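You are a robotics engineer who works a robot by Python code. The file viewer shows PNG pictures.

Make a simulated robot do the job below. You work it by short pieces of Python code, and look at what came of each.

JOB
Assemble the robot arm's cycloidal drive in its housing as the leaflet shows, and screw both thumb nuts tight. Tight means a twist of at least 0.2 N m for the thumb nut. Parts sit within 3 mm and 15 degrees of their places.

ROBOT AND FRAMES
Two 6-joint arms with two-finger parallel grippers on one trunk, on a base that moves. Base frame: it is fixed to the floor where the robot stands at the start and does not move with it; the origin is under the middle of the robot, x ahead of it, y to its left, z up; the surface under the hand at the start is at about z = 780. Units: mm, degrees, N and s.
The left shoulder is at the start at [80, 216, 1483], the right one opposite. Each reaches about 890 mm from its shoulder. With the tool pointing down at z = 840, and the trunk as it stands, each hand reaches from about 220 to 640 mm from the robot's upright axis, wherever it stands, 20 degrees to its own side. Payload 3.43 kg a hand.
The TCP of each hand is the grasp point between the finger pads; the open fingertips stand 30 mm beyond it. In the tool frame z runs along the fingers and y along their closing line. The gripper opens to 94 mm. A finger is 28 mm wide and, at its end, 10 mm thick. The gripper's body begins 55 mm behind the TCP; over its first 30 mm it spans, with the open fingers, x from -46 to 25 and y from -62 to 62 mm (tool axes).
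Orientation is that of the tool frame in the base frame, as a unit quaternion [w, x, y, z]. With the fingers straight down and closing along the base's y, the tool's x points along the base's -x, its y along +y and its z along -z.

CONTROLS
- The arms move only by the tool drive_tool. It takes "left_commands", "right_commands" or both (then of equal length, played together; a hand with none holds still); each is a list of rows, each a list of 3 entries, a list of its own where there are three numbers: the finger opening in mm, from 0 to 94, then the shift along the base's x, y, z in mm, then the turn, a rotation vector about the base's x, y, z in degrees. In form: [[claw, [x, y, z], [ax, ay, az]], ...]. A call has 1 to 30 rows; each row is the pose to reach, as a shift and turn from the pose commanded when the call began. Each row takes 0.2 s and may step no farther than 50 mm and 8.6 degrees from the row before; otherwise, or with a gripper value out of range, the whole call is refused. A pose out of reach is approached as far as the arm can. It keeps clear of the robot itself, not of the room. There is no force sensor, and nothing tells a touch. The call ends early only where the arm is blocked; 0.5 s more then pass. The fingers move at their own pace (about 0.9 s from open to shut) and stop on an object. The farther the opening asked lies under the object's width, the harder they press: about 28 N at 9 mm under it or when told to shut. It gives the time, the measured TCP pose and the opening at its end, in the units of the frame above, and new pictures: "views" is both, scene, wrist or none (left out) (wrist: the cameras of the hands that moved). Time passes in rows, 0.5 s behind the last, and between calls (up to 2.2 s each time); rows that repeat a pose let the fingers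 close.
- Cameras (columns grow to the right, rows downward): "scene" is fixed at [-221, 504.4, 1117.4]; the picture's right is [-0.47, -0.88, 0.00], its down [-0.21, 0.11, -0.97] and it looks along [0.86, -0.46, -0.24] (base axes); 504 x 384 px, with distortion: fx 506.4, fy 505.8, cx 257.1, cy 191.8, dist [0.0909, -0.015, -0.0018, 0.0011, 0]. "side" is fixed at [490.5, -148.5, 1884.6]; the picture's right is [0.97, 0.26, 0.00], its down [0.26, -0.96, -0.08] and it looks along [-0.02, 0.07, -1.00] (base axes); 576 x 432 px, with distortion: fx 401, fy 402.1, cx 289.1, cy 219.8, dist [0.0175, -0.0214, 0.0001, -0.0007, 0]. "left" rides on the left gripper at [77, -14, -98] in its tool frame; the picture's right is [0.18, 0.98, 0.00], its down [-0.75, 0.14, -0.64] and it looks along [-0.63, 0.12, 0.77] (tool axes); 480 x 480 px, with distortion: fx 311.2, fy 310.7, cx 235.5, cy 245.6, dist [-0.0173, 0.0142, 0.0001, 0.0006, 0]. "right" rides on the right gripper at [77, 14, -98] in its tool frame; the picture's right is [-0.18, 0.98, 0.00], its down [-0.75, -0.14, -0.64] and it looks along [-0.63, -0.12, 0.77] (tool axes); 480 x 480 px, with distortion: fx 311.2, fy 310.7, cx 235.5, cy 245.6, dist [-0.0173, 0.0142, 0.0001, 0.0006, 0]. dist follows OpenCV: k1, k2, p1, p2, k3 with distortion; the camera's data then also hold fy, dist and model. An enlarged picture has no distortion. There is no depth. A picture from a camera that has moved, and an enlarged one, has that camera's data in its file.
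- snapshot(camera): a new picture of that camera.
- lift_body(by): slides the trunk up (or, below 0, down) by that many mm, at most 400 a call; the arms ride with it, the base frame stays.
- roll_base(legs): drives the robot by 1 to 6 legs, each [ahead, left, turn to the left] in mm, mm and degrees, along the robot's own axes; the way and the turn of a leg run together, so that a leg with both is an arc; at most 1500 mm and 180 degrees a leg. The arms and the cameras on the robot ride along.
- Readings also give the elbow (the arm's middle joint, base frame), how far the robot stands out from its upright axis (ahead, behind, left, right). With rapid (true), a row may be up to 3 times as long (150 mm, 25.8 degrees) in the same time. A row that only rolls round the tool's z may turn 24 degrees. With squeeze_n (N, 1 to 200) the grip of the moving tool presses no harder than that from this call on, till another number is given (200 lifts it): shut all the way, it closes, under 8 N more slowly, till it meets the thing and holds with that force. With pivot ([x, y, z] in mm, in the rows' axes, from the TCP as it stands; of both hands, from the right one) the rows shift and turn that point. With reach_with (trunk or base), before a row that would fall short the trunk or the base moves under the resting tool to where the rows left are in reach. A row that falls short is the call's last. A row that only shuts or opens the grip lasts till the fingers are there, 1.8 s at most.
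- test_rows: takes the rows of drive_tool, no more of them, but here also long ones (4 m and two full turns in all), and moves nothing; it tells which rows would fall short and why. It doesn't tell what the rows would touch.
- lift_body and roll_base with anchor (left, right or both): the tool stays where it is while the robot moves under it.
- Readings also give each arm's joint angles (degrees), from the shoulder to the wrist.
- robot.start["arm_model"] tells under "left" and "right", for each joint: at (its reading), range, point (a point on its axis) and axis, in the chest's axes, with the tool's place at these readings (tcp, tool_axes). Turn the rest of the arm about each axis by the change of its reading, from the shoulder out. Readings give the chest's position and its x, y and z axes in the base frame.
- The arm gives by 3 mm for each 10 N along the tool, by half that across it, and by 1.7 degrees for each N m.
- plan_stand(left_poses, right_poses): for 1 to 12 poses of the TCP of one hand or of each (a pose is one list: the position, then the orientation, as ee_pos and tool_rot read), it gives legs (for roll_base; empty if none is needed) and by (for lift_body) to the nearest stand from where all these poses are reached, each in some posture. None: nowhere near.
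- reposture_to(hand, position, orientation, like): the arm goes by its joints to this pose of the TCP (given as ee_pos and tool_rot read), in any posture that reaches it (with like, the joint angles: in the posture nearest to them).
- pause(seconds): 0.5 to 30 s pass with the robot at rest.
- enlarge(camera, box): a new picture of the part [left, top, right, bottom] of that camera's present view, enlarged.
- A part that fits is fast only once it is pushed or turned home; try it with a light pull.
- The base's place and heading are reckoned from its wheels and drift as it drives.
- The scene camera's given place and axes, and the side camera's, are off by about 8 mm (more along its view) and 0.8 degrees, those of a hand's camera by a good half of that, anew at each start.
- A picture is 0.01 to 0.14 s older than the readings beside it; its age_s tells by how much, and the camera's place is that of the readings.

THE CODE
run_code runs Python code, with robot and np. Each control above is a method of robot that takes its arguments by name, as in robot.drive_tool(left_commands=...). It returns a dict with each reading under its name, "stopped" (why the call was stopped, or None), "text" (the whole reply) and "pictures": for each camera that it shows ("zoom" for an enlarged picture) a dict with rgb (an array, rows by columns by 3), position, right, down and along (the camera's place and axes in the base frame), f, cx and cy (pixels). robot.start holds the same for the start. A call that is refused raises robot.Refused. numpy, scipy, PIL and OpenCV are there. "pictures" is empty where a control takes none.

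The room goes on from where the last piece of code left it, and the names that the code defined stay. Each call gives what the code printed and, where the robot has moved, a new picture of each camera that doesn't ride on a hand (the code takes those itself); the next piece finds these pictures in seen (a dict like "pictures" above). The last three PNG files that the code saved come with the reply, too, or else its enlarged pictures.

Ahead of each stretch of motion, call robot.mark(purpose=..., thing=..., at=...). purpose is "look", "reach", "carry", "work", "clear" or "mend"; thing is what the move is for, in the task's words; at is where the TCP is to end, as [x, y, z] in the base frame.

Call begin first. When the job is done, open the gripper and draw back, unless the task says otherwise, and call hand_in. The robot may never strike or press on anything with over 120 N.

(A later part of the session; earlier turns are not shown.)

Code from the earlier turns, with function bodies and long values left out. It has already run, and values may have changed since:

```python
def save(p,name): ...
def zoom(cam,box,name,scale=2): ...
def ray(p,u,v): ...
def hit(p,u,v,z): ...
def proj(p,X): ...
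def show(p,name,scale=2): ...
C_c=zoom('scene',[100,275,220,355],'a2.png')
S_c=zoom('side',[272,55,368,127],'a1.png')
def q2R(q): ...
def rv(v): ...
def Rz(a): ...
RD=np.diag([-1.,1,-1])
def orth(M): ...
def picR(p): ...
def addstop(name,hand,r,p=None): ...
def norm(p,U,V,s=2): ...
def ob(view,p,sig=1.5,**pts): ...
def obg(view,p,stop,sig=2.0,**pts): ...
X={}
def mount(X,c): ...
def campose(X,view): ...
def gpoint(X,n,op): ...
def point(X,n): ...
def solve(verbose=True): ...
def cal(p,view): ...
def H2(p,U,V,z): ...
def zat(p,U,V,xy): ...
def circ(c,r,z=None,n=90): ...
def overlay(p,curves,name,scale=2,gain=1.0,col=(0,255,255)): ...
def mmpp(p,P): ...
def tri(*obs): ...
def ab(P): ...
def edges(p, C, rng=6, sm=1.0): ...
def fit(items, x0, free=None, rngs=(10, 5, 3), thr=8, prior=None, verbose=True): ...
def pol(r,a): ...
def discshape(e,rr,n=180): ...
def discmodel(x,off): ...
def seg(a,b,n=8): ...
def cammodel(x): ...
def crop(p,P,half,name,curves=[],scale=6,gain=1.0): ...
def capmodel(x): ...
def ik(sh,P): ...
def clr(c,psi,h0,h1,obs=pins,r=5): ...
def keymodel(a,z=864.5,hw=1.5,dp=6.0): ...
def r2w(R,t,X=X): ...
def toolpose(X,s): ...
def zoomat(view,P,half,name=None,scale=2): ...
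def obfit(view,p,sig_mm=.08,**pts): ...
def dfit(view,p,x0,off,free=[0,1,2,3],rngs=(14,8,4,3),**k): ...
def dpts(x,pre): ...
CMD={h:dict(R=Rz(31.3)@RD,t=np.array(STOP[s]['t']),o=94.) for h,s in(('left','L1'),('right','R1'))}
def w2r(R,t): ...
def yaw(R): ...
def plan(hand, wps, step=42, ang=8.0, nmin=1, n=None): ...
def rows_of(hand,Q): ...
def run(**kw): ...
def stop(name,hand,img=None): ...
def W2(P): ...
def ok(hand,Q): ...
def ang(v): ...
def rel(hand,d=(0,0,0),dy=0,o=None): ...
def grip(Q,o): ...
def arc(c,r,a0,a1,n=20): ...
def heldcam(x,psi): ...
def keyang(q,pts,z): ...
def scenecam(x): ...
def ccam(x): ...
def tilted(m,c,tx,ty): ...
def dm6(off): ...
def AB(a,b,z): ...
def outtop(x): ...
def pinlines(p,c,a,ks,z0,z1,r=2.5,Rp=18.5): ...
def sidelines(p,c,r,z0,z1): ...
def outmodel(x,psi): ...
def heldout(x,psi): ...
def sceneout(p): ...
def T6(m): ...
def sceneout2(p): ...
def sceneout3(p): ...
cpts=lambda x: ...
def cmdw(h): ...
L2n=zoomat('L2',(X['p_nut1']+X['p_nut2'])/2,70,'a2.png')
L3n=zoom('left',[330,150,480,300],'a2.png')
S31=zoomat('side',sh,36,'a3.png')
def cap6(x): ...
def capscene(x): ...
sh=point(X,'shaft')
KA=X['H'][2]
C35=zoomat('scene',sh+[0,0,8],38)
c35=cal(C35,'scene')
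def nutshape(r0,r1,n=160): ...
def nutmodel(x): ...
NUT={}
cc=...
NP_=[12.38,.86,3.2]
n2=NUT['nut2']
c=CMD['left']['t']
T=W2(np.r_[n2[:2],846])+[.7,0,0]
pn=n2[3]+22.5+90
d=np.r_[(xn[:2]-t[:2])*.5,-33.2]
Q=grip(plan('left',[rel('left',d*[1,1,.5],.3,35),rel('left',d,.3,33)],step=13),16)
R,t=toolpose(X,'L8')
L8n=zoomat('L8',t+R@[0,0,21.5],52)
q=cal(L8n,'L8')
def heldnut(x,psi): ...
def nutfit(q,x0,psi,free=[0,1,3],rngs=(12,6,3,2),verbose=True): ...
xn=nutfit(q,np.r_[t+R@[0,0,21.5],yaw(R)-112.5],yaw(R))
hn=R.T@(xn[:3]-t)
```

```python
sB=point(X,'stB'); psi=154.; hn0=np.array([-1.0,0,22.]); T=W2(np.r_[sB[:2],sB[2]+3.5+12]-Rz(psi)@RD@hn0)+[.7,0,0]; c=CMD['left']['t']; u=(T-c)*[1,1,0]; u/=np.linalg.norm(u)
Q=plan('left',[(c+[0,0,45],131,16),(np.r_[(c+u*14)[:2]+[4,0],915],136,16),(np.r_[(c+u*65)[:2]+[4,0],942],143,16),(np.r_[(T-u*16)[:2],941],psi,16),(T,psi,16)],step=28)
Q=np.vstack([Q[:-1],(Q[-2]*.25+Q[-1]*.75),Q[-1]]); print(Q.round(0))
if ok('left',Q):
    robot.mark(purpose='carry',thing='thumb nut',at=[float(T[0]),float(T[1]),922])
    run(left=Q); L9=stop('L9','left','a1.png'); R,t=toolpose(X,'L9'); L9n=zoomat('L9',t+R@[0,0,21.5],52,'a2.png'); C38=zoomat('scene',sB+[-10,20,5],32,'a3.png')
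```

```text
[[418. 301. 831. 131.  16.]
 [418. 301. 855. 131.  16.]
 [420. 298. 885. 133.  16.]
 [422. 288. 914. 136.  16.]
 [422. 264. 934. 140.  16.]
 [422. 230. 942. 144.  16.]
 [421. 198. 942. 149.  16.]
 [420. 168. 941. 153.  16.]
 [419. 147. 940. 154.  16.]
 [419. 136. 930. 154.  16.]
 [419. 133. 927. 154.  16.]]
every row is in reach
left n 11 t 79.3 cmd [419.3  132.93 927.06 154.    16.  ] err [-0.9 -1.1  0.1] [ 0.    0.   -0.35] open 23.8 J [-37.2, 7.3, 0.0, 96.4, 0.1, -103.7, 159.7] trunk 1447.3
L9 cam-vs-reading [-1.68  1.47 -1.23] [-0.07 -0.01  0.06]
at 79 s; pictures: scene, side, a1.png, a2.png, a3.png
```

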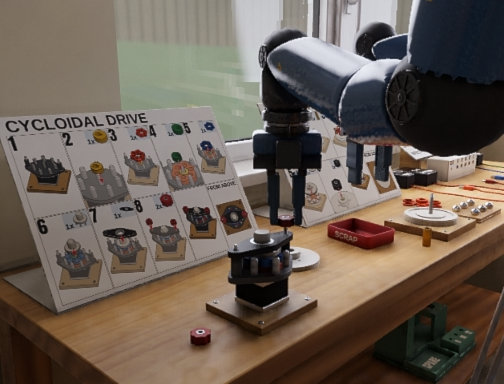

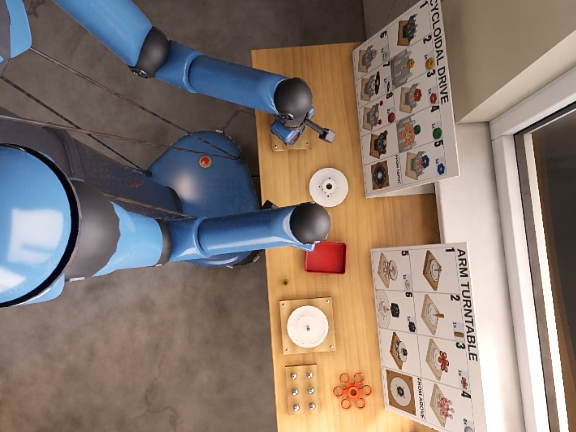

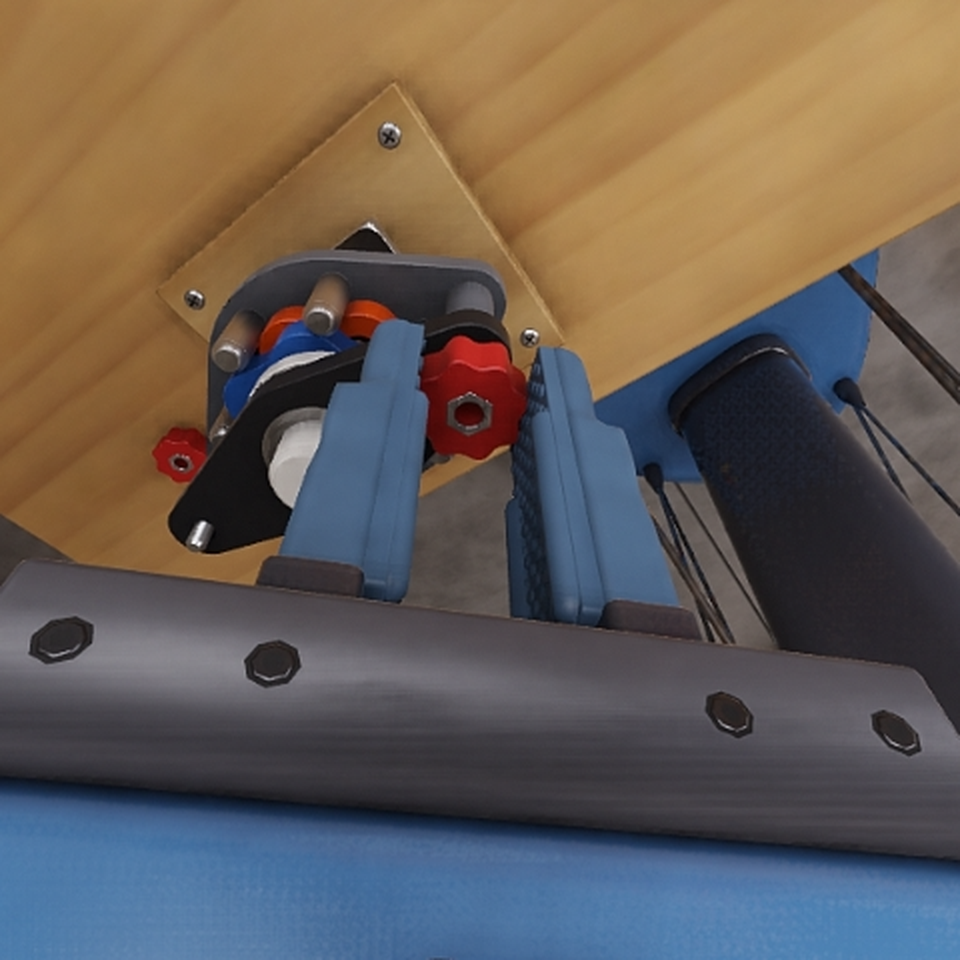

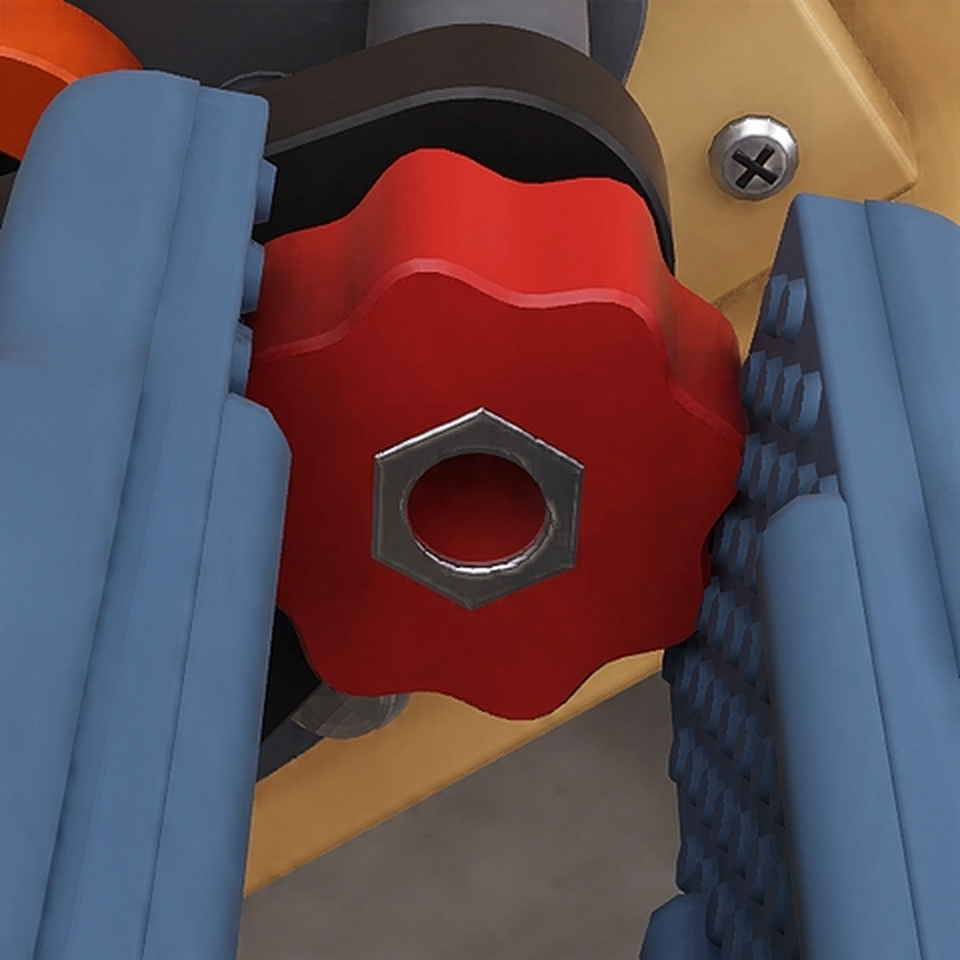

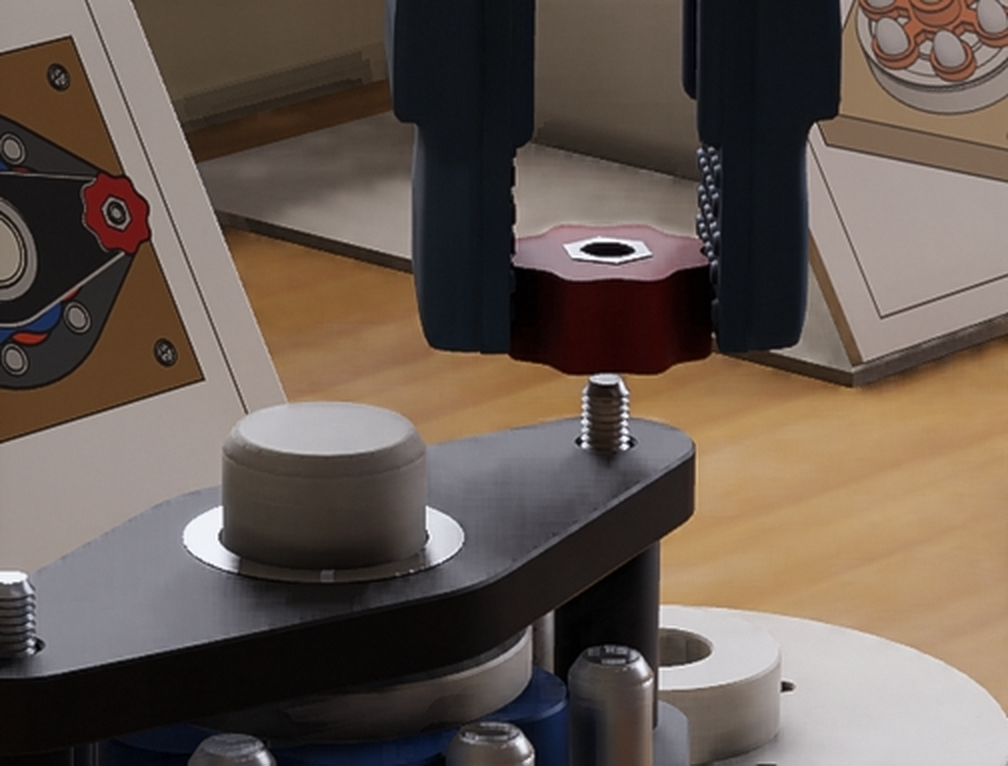

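```python
L9h=zoom('left',[60,50,300,290],'a1.png')
```

```text
at 79 s; pictures: a1.png
```

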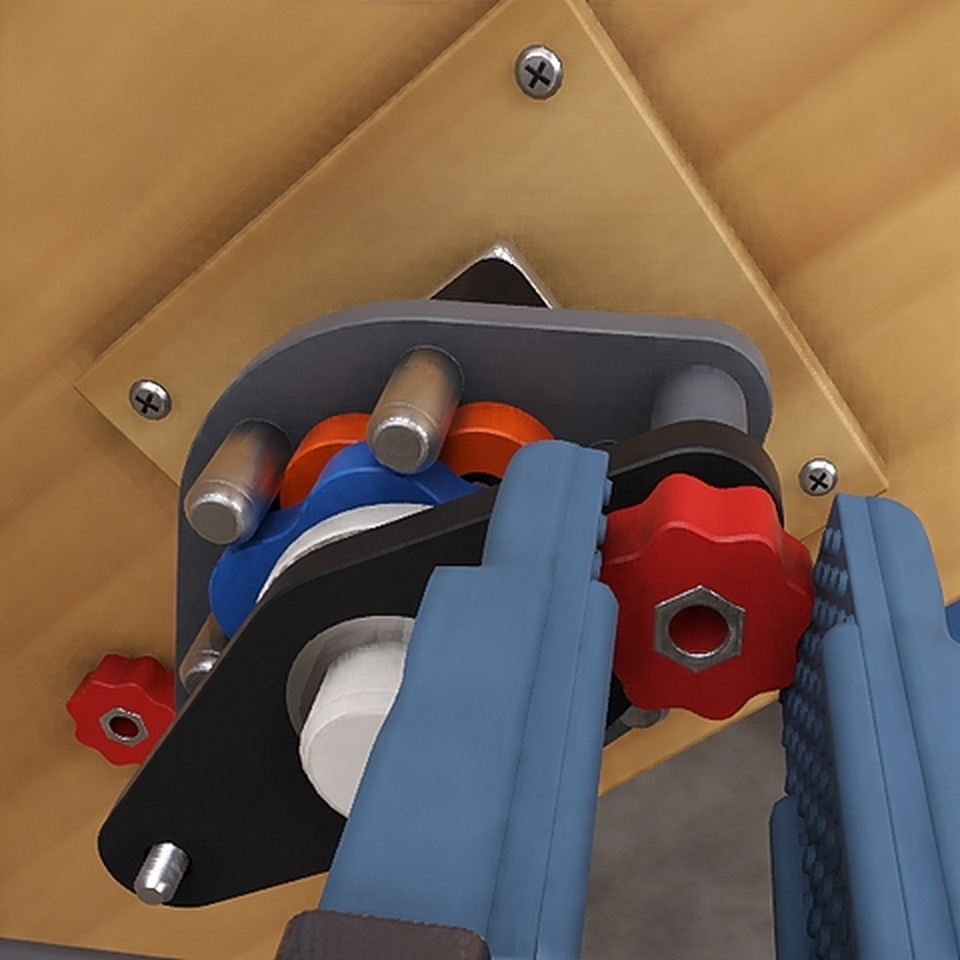

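```python
ob('L9',L9h,1.2,s3=(538,75),s2=(147,402),s4=(818,480),P1=(400,444),P2=(215,521),nut1=(122,725)); ob('L9',L9h,2,stA=(152,894))
ob('L9',L9n,2.5,nB=(477,510),s4=(754,165)); ob('scene',C38,1.2,nB=(608,249),stB=(605,379))
obg('L9',L9n,'L9',4,nm=(267,98),np_=(802,193)); obg('scene',C38,'L9',3,fm=(508,353),fp=(718,352))
X['p_nB']=np.r_[sB[:2],905.]
solve(False); sB=point(X,'stB'); sh=point(X,'shaft'); R,t=toolpose(X,'L9'); print(X['c_left'].round(2),X['H'].round(2))
print('nut - stud',X['p_nB']-sB,'in hand',R.T@(X['p_nB']-t),'tcp',t,yaw(R),'actual-cmd',t-cmdw('left'))
c38=cal(C38,'scene'); nB=X['p_nB']
def nutbottom(x): return [np.array(x[:3])+(nutshape(12.55,.86)@Rz(x[3]).T)[int(((115-x[3])%360)/2.25):][:34]]
overlay(c38,[nB-[0,0,.4]+nutshape(12.38,.86)@Rz(yaw(R)-112.5).T,nB-[0,0,12.2]+nutshape(12.4,.86)@Rz(yaw(R)-112.5).T,circ(sB,2)],'a1.png',gain=1.5)
```

```text
rms 0.57 [('R28', 'P4', [2.5, 0.3])]
[ 1.    1.34  3.69 -0.2  -0.31 -0.18] [402.38 181.28 -70.73  34.   868.14  51.01 889.55 870.1 ]
nut - stud [ 0.27594728 -0.40573301 16.52201165] in hand [-0.69299337 -0.04330102 20.38120363] tcp [420.10316388 132.40598946 926.44951126] 153.76055149805956 actual-cmd [-0.73929844 -0.27466971 -0.61062152]
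at 79 s; pictures: a1.png
```

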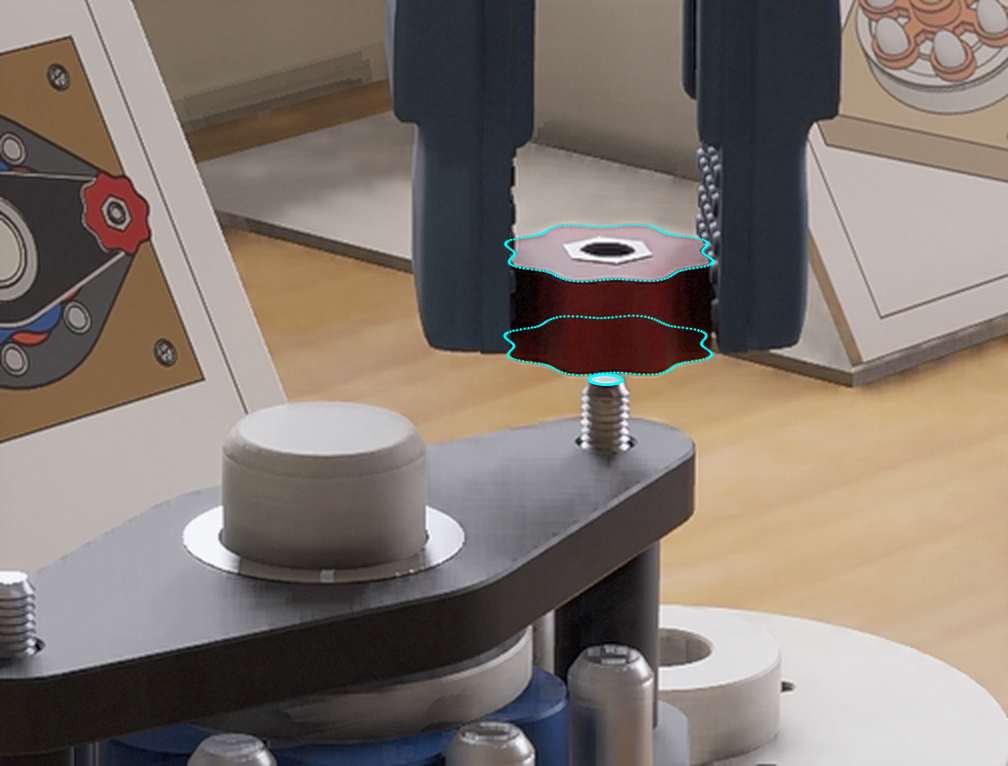

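```python
Q=plan('left',[rel('left',[-.3,.3,-3]),rel('left',[-.3,.3,-6.8])],step=2.5)
run(left=Q); L10=stop('L10','left'); R,t=toolpose(X,'L10'); L10n=zoomat('L10',t+R@[0,0,21.5],52,'a2.png'); C39=zoomat('scene',sB+[-10,20,5],32,'a3.png')
def nutscene(x):
    s=nutshape(12.38,.86)@Rz(x[3]).T; return [np.array(x[:3])-[0,0,.4]+s,circ(x[:3],3.25,n=30)]
def nutz(C,st,z0,a0,free=[2,3],rngs=(8,4,2)):
    return fit([(cal(C,'scene'),nutscene)],np.r_[st[:2],z0,a0],free=free,rngs=rngs,thr=8)
x39=nutz(C39,sB,900,yaw(R)-112.5); print('nut bottom below stud tip',sB[2]-(x39[2]-12.4))
```

```text
left n 3 t 80.3 cmd [419.   133.23 920.26 154.    16.  ] err [ 0.2 -0.3 -1.6] [ 0.    0.   -0.35] open 23.8 J [-37.2, 7.1, 0.0, 95.3, 0.0, -102.4, 159.7] trunk 1446.8
L10 cam-vs-reading [-3.31 -0.86  0.56] [-0.05  0.14  0.03]
fit [419.22 133.12 900.79  48.  ] n 56 med 0.61 inl 0.82
nut bottom below stud tip 1.1569039376206547
at 80 s; pictures: scene, side, a2.png, a3.png
```

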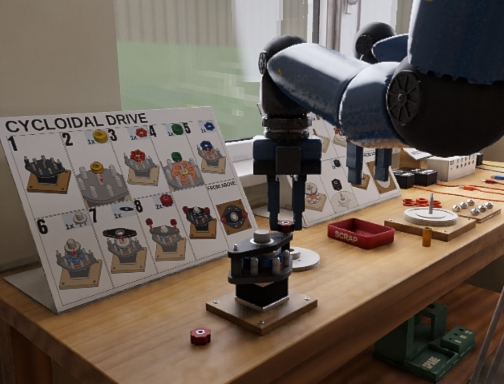

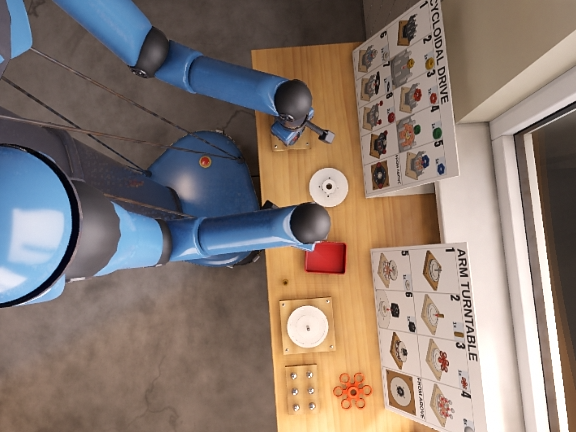

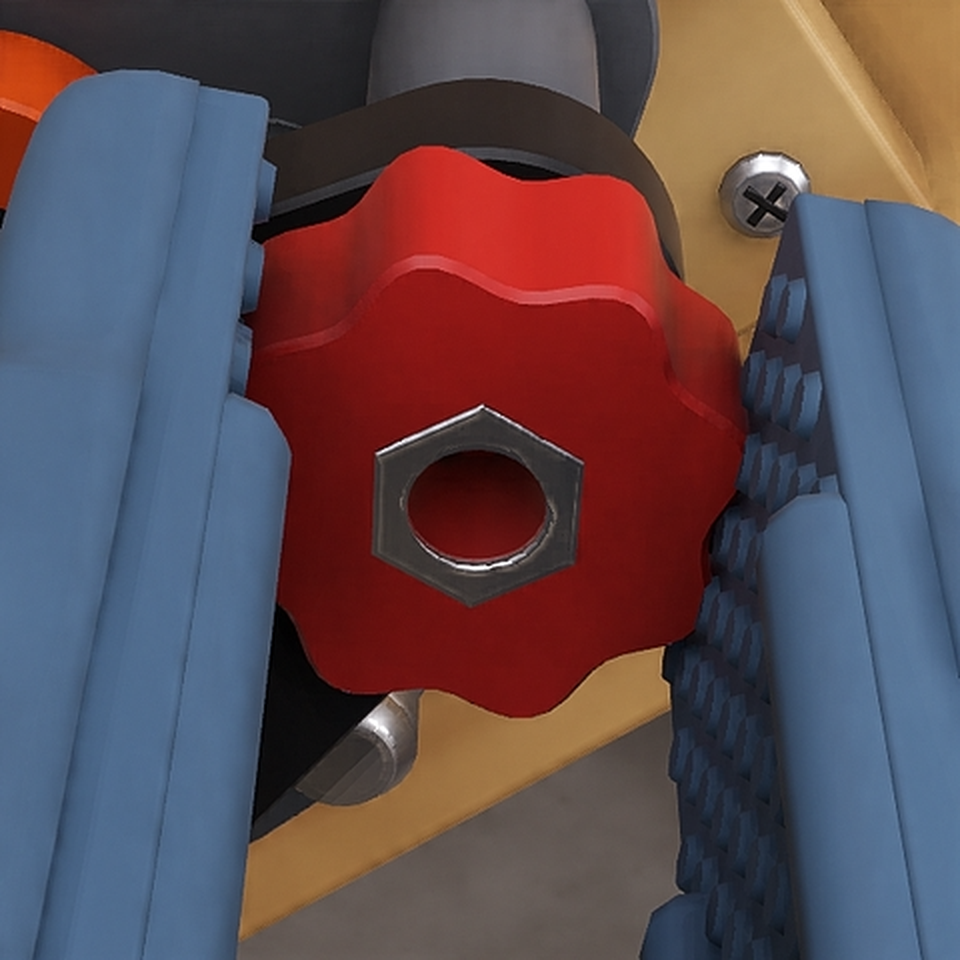

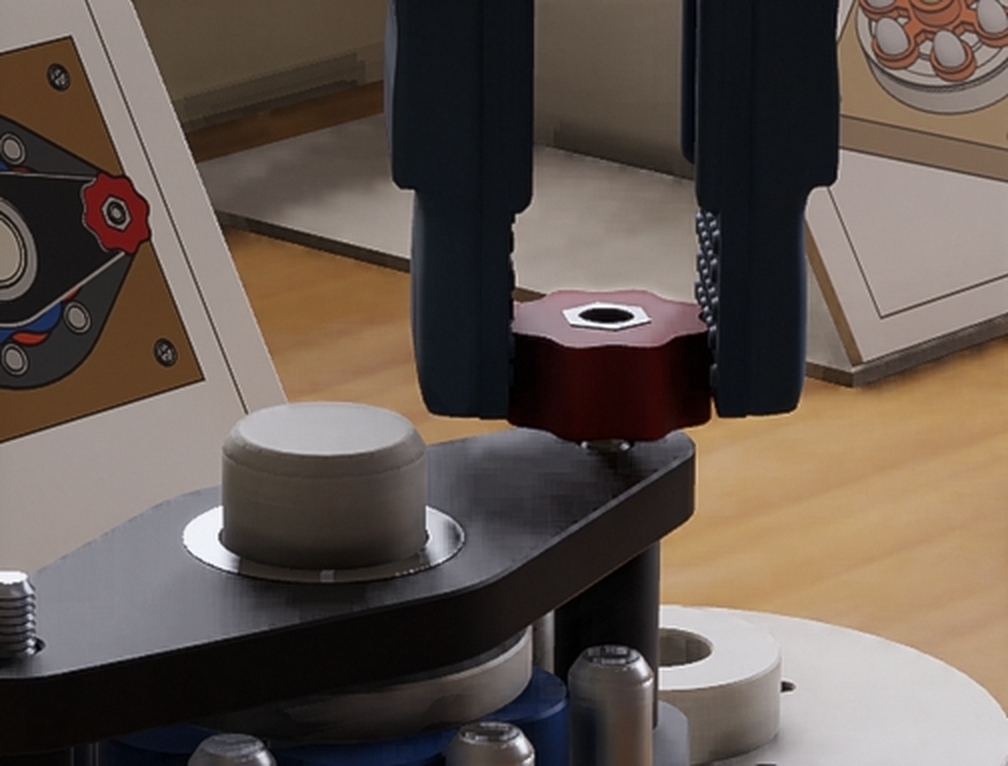

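```python
c39=cal(C39,'scene'); z=zat(c39,607,315,sB); print(z,z-sB)
x39=nutz(C39,sB,z[2],yaw(R)-112.5,rngs=(2,2)); print('gap to cap',x39[2]-12.4-881.65)
ob('L10',L10n,2.5,s4=(766,203)); obg('scene',C39,'L10',3,fm=(507,419),fp=(717,417))
L10h=zoom('left',[60,50,300,290],'a1.png')
```

```text
[419.14535361 133.00336267 897.77276701] [-0.07025223 -0.11990818  8.22674051]
fit [419.22 133.12 897.82  41.01] n 168 med 0.25 inl 0.95
gap to cap 3.769689711447427
at 80 s; pictures: a1.png
```

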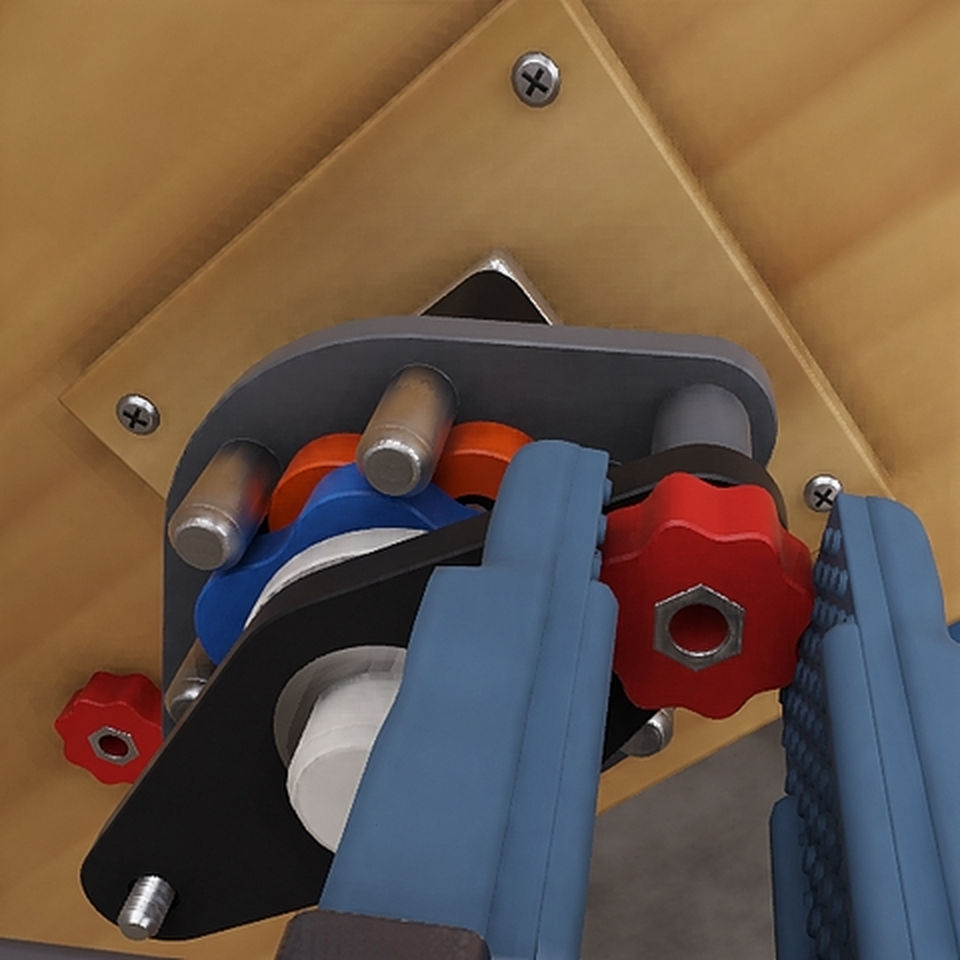

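```python
def ramp(total,vmax=23.5):
    a=abs(total); n=max(1,int(np.ceil(a/vmax)))
    while True:
        w=np.ones(n)
        if n>=4: w[0]=w[-1]=.55
        if a/w.sum()<=vmax: break
        n+=1
    return np.cumsum(w)/w.sum()
def twist(axis,dpsi,dz,o,off=0.,start=None,vmax=23.5):
    c=CMD['left']; s=np.r_[c['t'],c['yaw'],c['o']] if start is None else start; Q=[]
    for u in ramp(dpsi,vmax):
        y=s[3]+dpsi*u; p=np.r_[axis,s[2]+dz*u]-Rz(y)@RD@np.array([off,0,0]); Q.append(np.r_[p,y,o])
    return np.array(Q)
def runL(Q,**k):
    try: return run(left=Q,**k)
    except robot.Refused as e:
        print('refused:',e); raise
axB=np.array([418.5,133.45])
robot.mark(purpose='work',thing='thumb nut',at=[418.5,133.45,915])
Q=twist(axB,-315,-1.4,16,off=-.55); print(Q.round(1)[[0,1,-1]],len(Q))
if ok('left',Q):
    runL(Q); L11=stop('L11','left','a1.png'); R,t=toolpose(X,'L11'); L11n=zoomat('L11',t+R@[0,0,21.5],52,'a2.png'); C40=zoomat('scene',sB+[-10,20,5],32,'a3.png')
```

```text
[[ 418.9  133.1  920.2  141.7   16. ]
 [ 418.8  133.   920.1  119.4   16. ]
 [ 419.   133.6  918.9 -161.    16. ]] 15
every row is in reach
left n 15 t 83.6 cmd [ 419.02  133.63  918.86 -161.     16.  ] err [-0.2 -0.5 -0.6] [ 0.25 -0.08 -0.11] open 23.8 J [-37.3, 7.1, 0.0, 95.2, -0.3, -102.2, -155.2] trunk 1446.8
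L11 cam-vs-reading [-3.08  0.76 -0.7 ] [-0.06 -0.07 -0.22]
at 84 s; pictures: scene, side, a1.png, a2.png, a3.png
```

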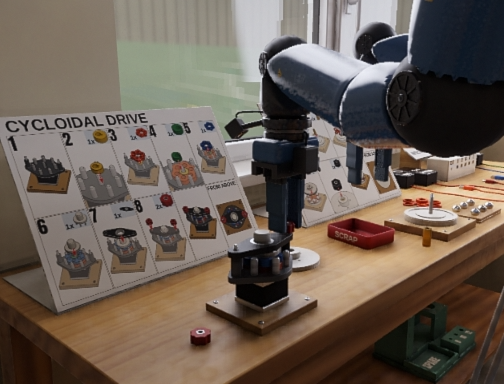

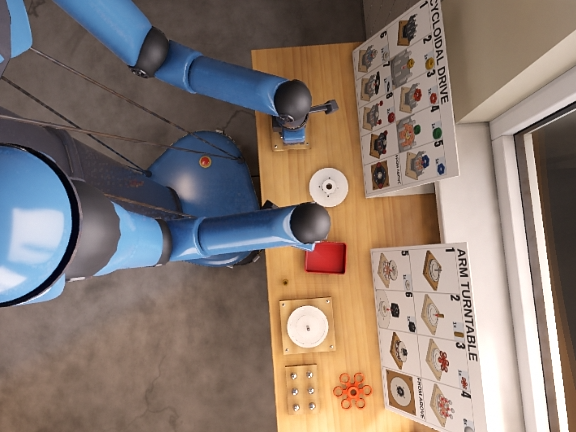

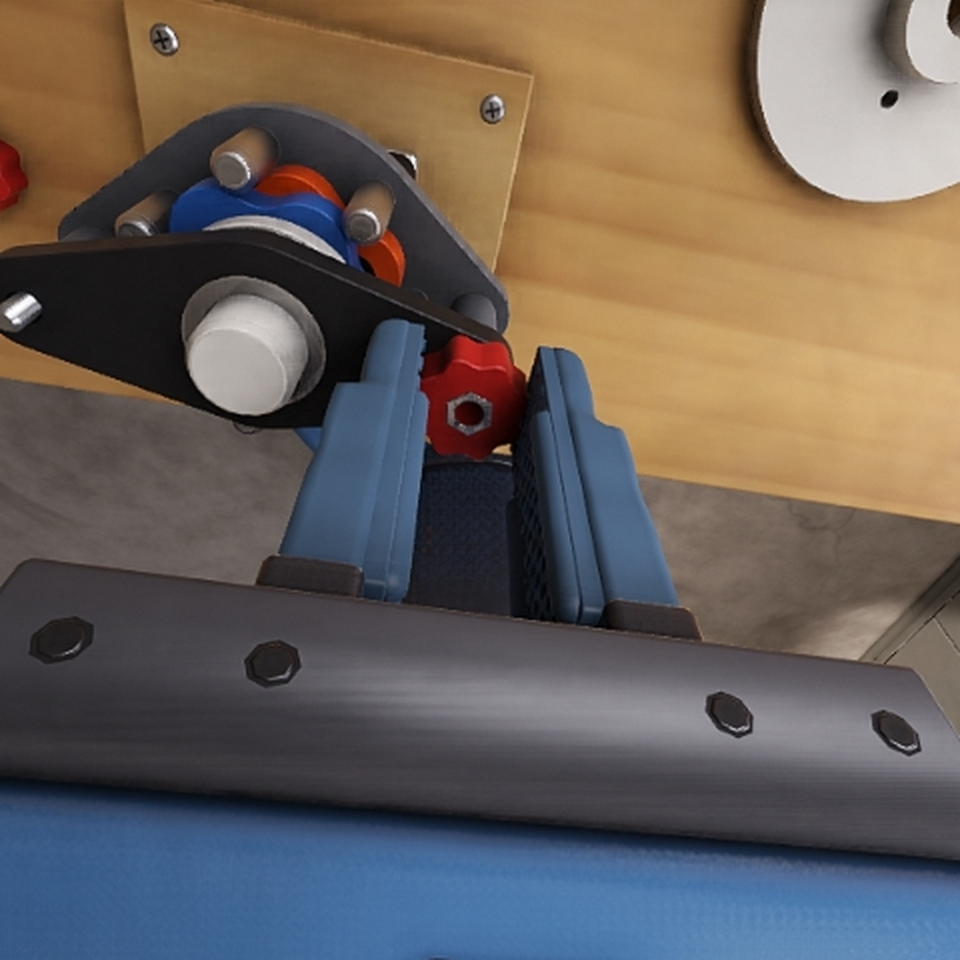

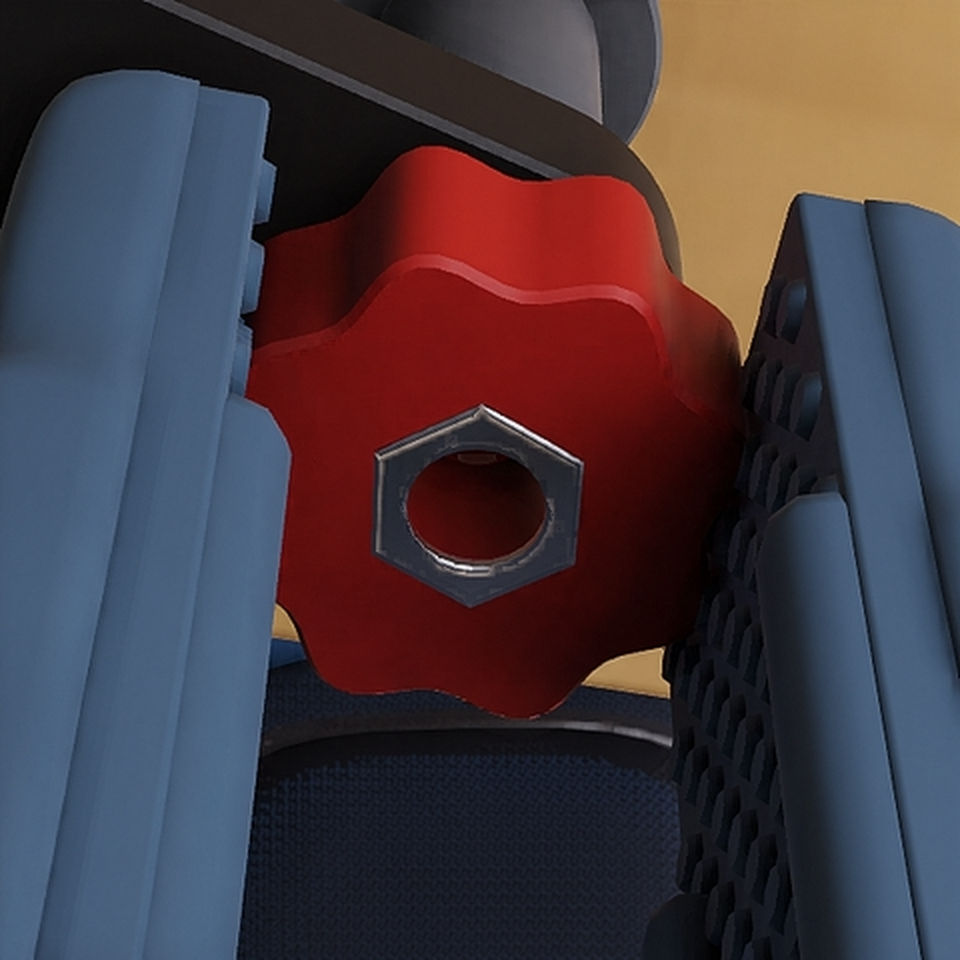

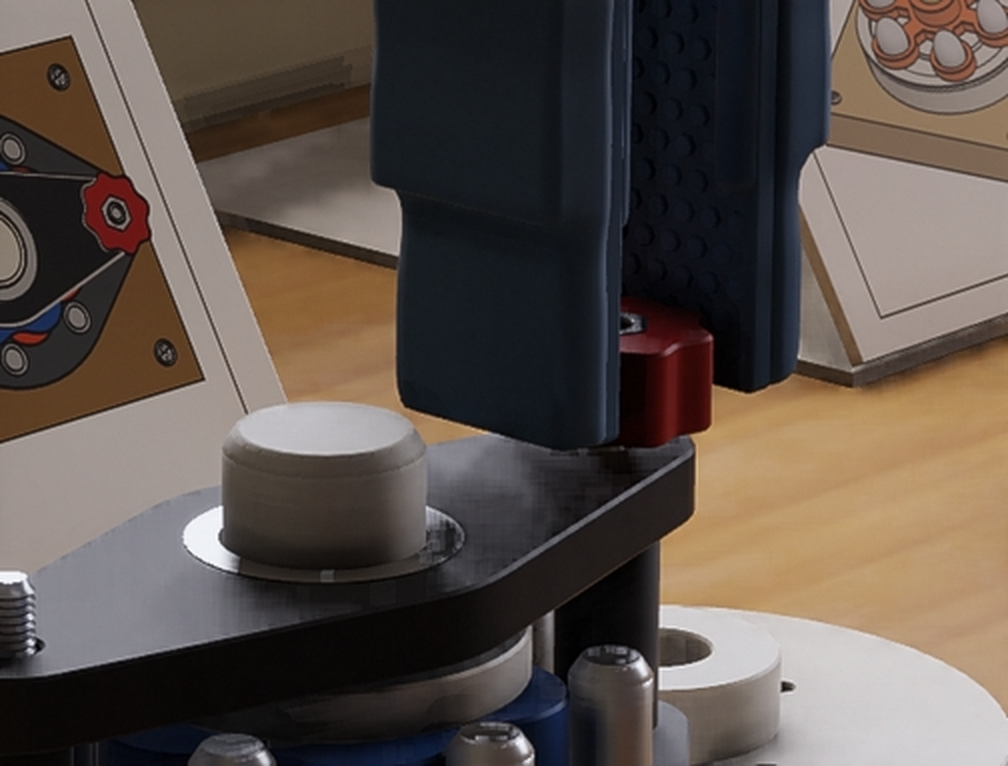

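```python
def here(o): c=CMD['left']; return np.r_[c['t'],c['yaw'],o]
def back(axis,dpsi=315,dz=0.,o=31.5):
    s=here(o); return np.vstack([s,twist(axis,dpsi,dz,o,off=0.,start=s)])
Q=back(axB,315,.2); runL(Q)
L12=stop('L12','left'); R,t=toolpose(X,'L12'); L12n=zoomat('L12',t+R@[0,0,21.5],52,'a2.png'); C41=zoomat('scene',sB+[-10,20,5],32,'a3.png')
x41=nutz(C41,sB,896.9,41,rngs=(3,2,2)); print('gap to cap',x41[2]-12.4-881.65)
```

```text
left n 16 t 87.5 cmd [418.5  133.45 919.06 154.    31.5 ] err [-0.7  0.8 -0.2] [-0.03 -0.11  0.23] open 32.0 J [-37.1, 6.9, 0.0, 95.5, 0.1, -102.4, 160.0] trunk 1446.8
L12 cam-vs-reading [-2.89  0.08  0.18] [-0.12  0.14 -0.11]
fit [419.22 133.12 896.92  41.75] n 177 med 0.25 inl 0.97
gap to cap 2.8735786747009797
at 87 s; pictures: scene, side, a2.png, a3.png
```

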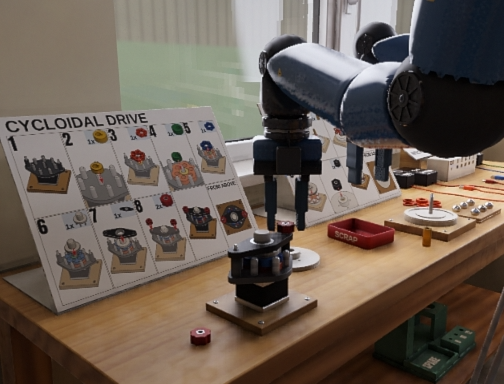

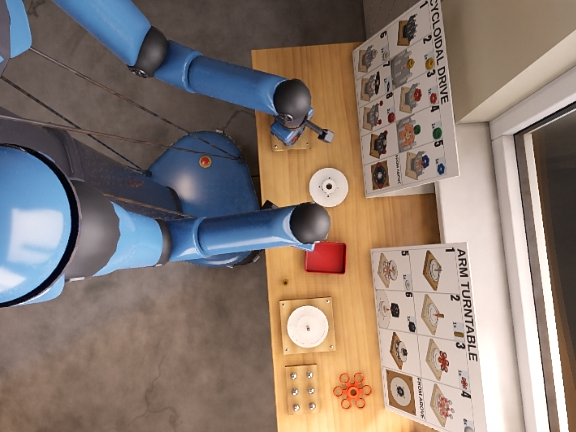

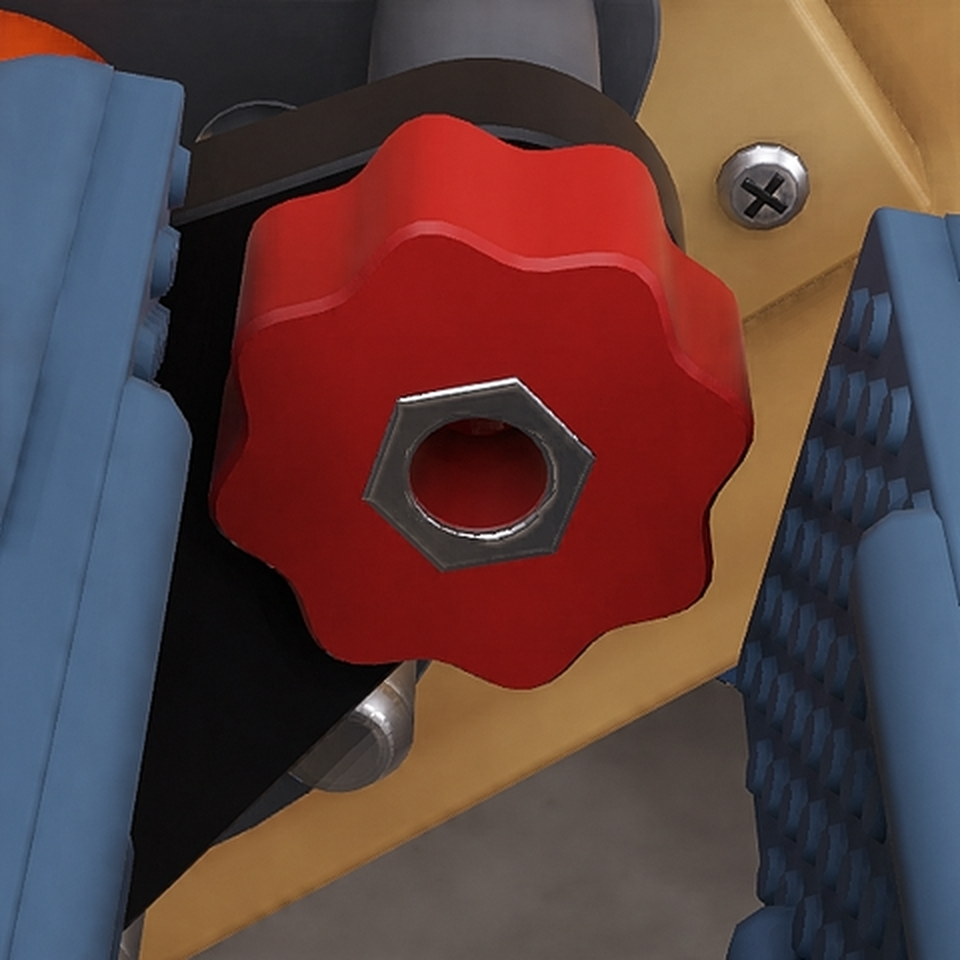

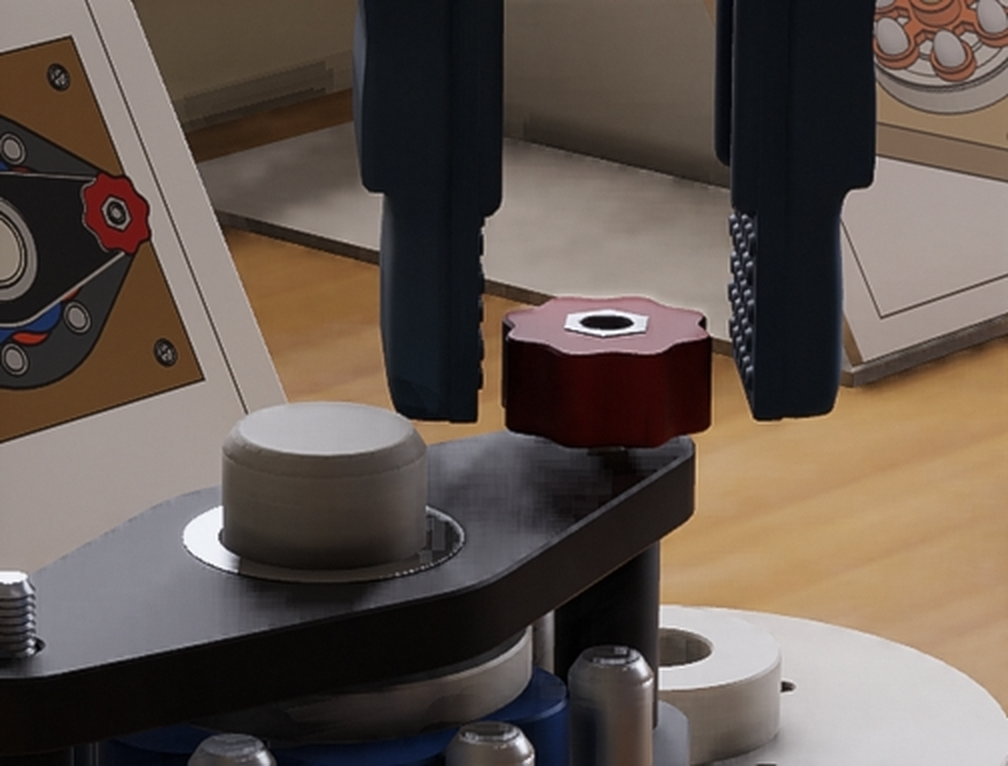

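```python
def stroke(axis,dpsi,dz,o=19.5):
    s=here(o); return np.vstack([s,twist(axis,dpsi,dz,o,off=0.,start=s)])
def look(tag,st,z0,a0=41,imgs=True):
    stop(tag,'left'); R,t=toolpose(X,tag); n=zoomat(tag,t+R@[0,0,21.5],52,'a2.png' if imgs else None); C=zoomat('scene',st+[-10,20,5] if st[1]<180 else st+[8,-18,5],32,'a3.png' if imgs else None)
    x=nutz(C,st,z0,a0,rngs=(3,2,2)); print('gap to cap',round(x[2]-12.4-881.65,2)); return x,n,C
runL(stroke(axB,-315,-.9)); runL(back(axB,315,0))
x,n_,C_=look('L13',sB,896.0)
```

```text
left n 16 t 91.5 cmd [ 418.5   133.45  918.16 -161.     19.5 ] err [0.2 0.4 0.3] [-0.02  0.11  0.  ] open 24.0 J [-37.2, 7.0, 0.0, 95.2, -0.1, -102.2, -155.2] trunk 1447.3
left n 16 t 95.4 cmd [418.5  133.45 918.16 154.    31.5 ] err [0.6 0.4 0. ] [-0.06  0.25  0.23] open 31.2 J [-37.2, 7.2, 0.0, 94.9, 0.0, -102.4, 160.2] trunk 1447.2
L13 cam-vs-reading [-3.    0.5  -0.98] [ 0.1   0.06 -0.03]
fit [419.22 133.12 896.08  41.27] n 173 med 0.26 inl 0.92
gap to cap 2.03
at 95 s; pictures: scene, side, a2.png, a3.png
```

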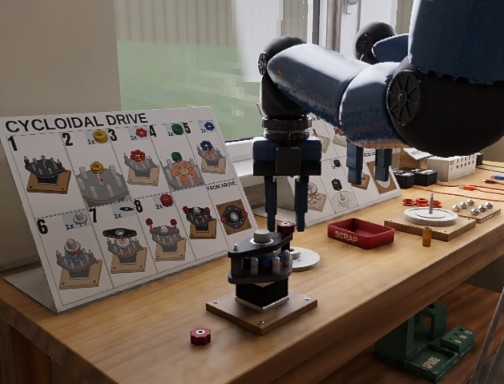

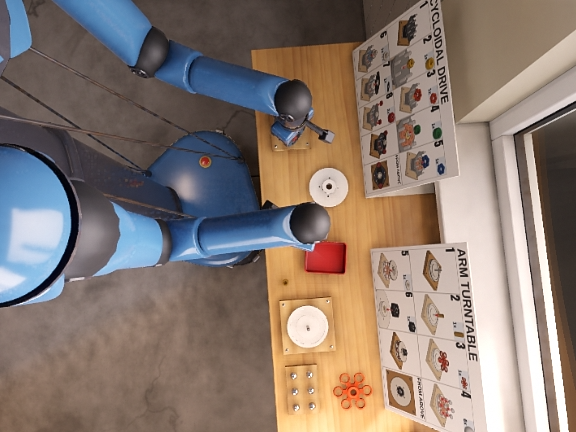

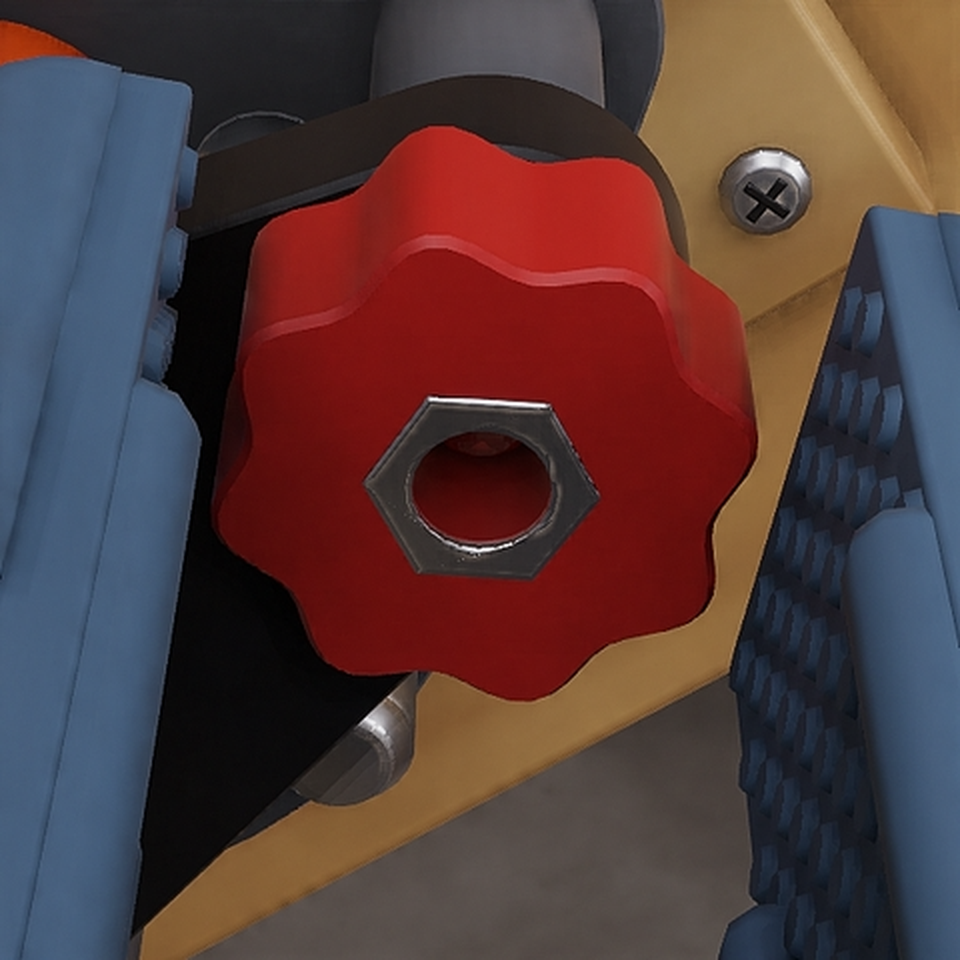

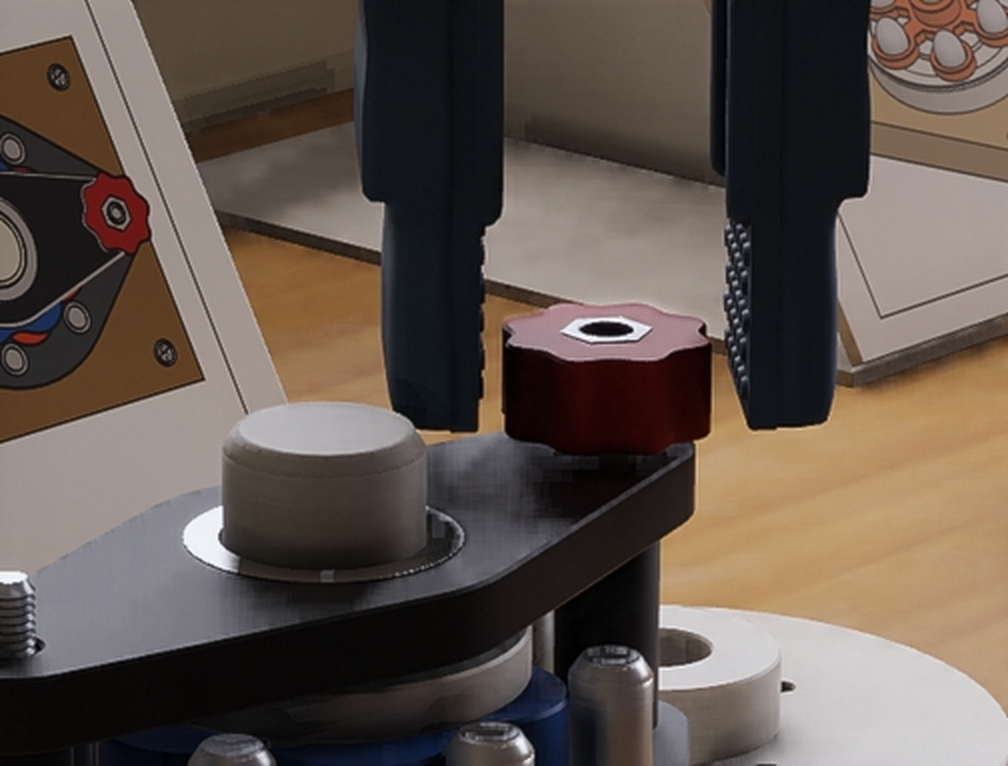

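```python
runL(stroke(axB,-315,-.9)); runL(back(axB,315,0))
x,n_,C_=look('L14',sB,895.2)
```

```text
left n 16 t 99.4 cmd [ 418.5   133.45  917.26 -161.     19.5 ] err [0.6 0.5 0.7] [ 0.11  0.02 -0.11] open 24.2 J [-37.2, 7.0, 0.0, 95.1, -0.1, -102.1, -155.2] trunk 1447.3
left n 16 t 103.5 cmd [418.5  133.45 917.26 154.    31.5 ] err [ 0.6  0.9 -0.9] [-0.11  0.03  0.23] open 31.3 J [-37.1, 7.0, 0.0, 95.0, 0.0, -102.0, 160.2] trunk 1447.2
L14 cam-vs-reading [-3.33 -0.27  0.72] [ 0.1  -0.01  0.03]
fit [419.22 133.12 895.19  42.05] n 174 med 0.26 inl 0.95
gap to cap 1.14
at 103 s; pictures: scene, side, a2.png, a3.png
```

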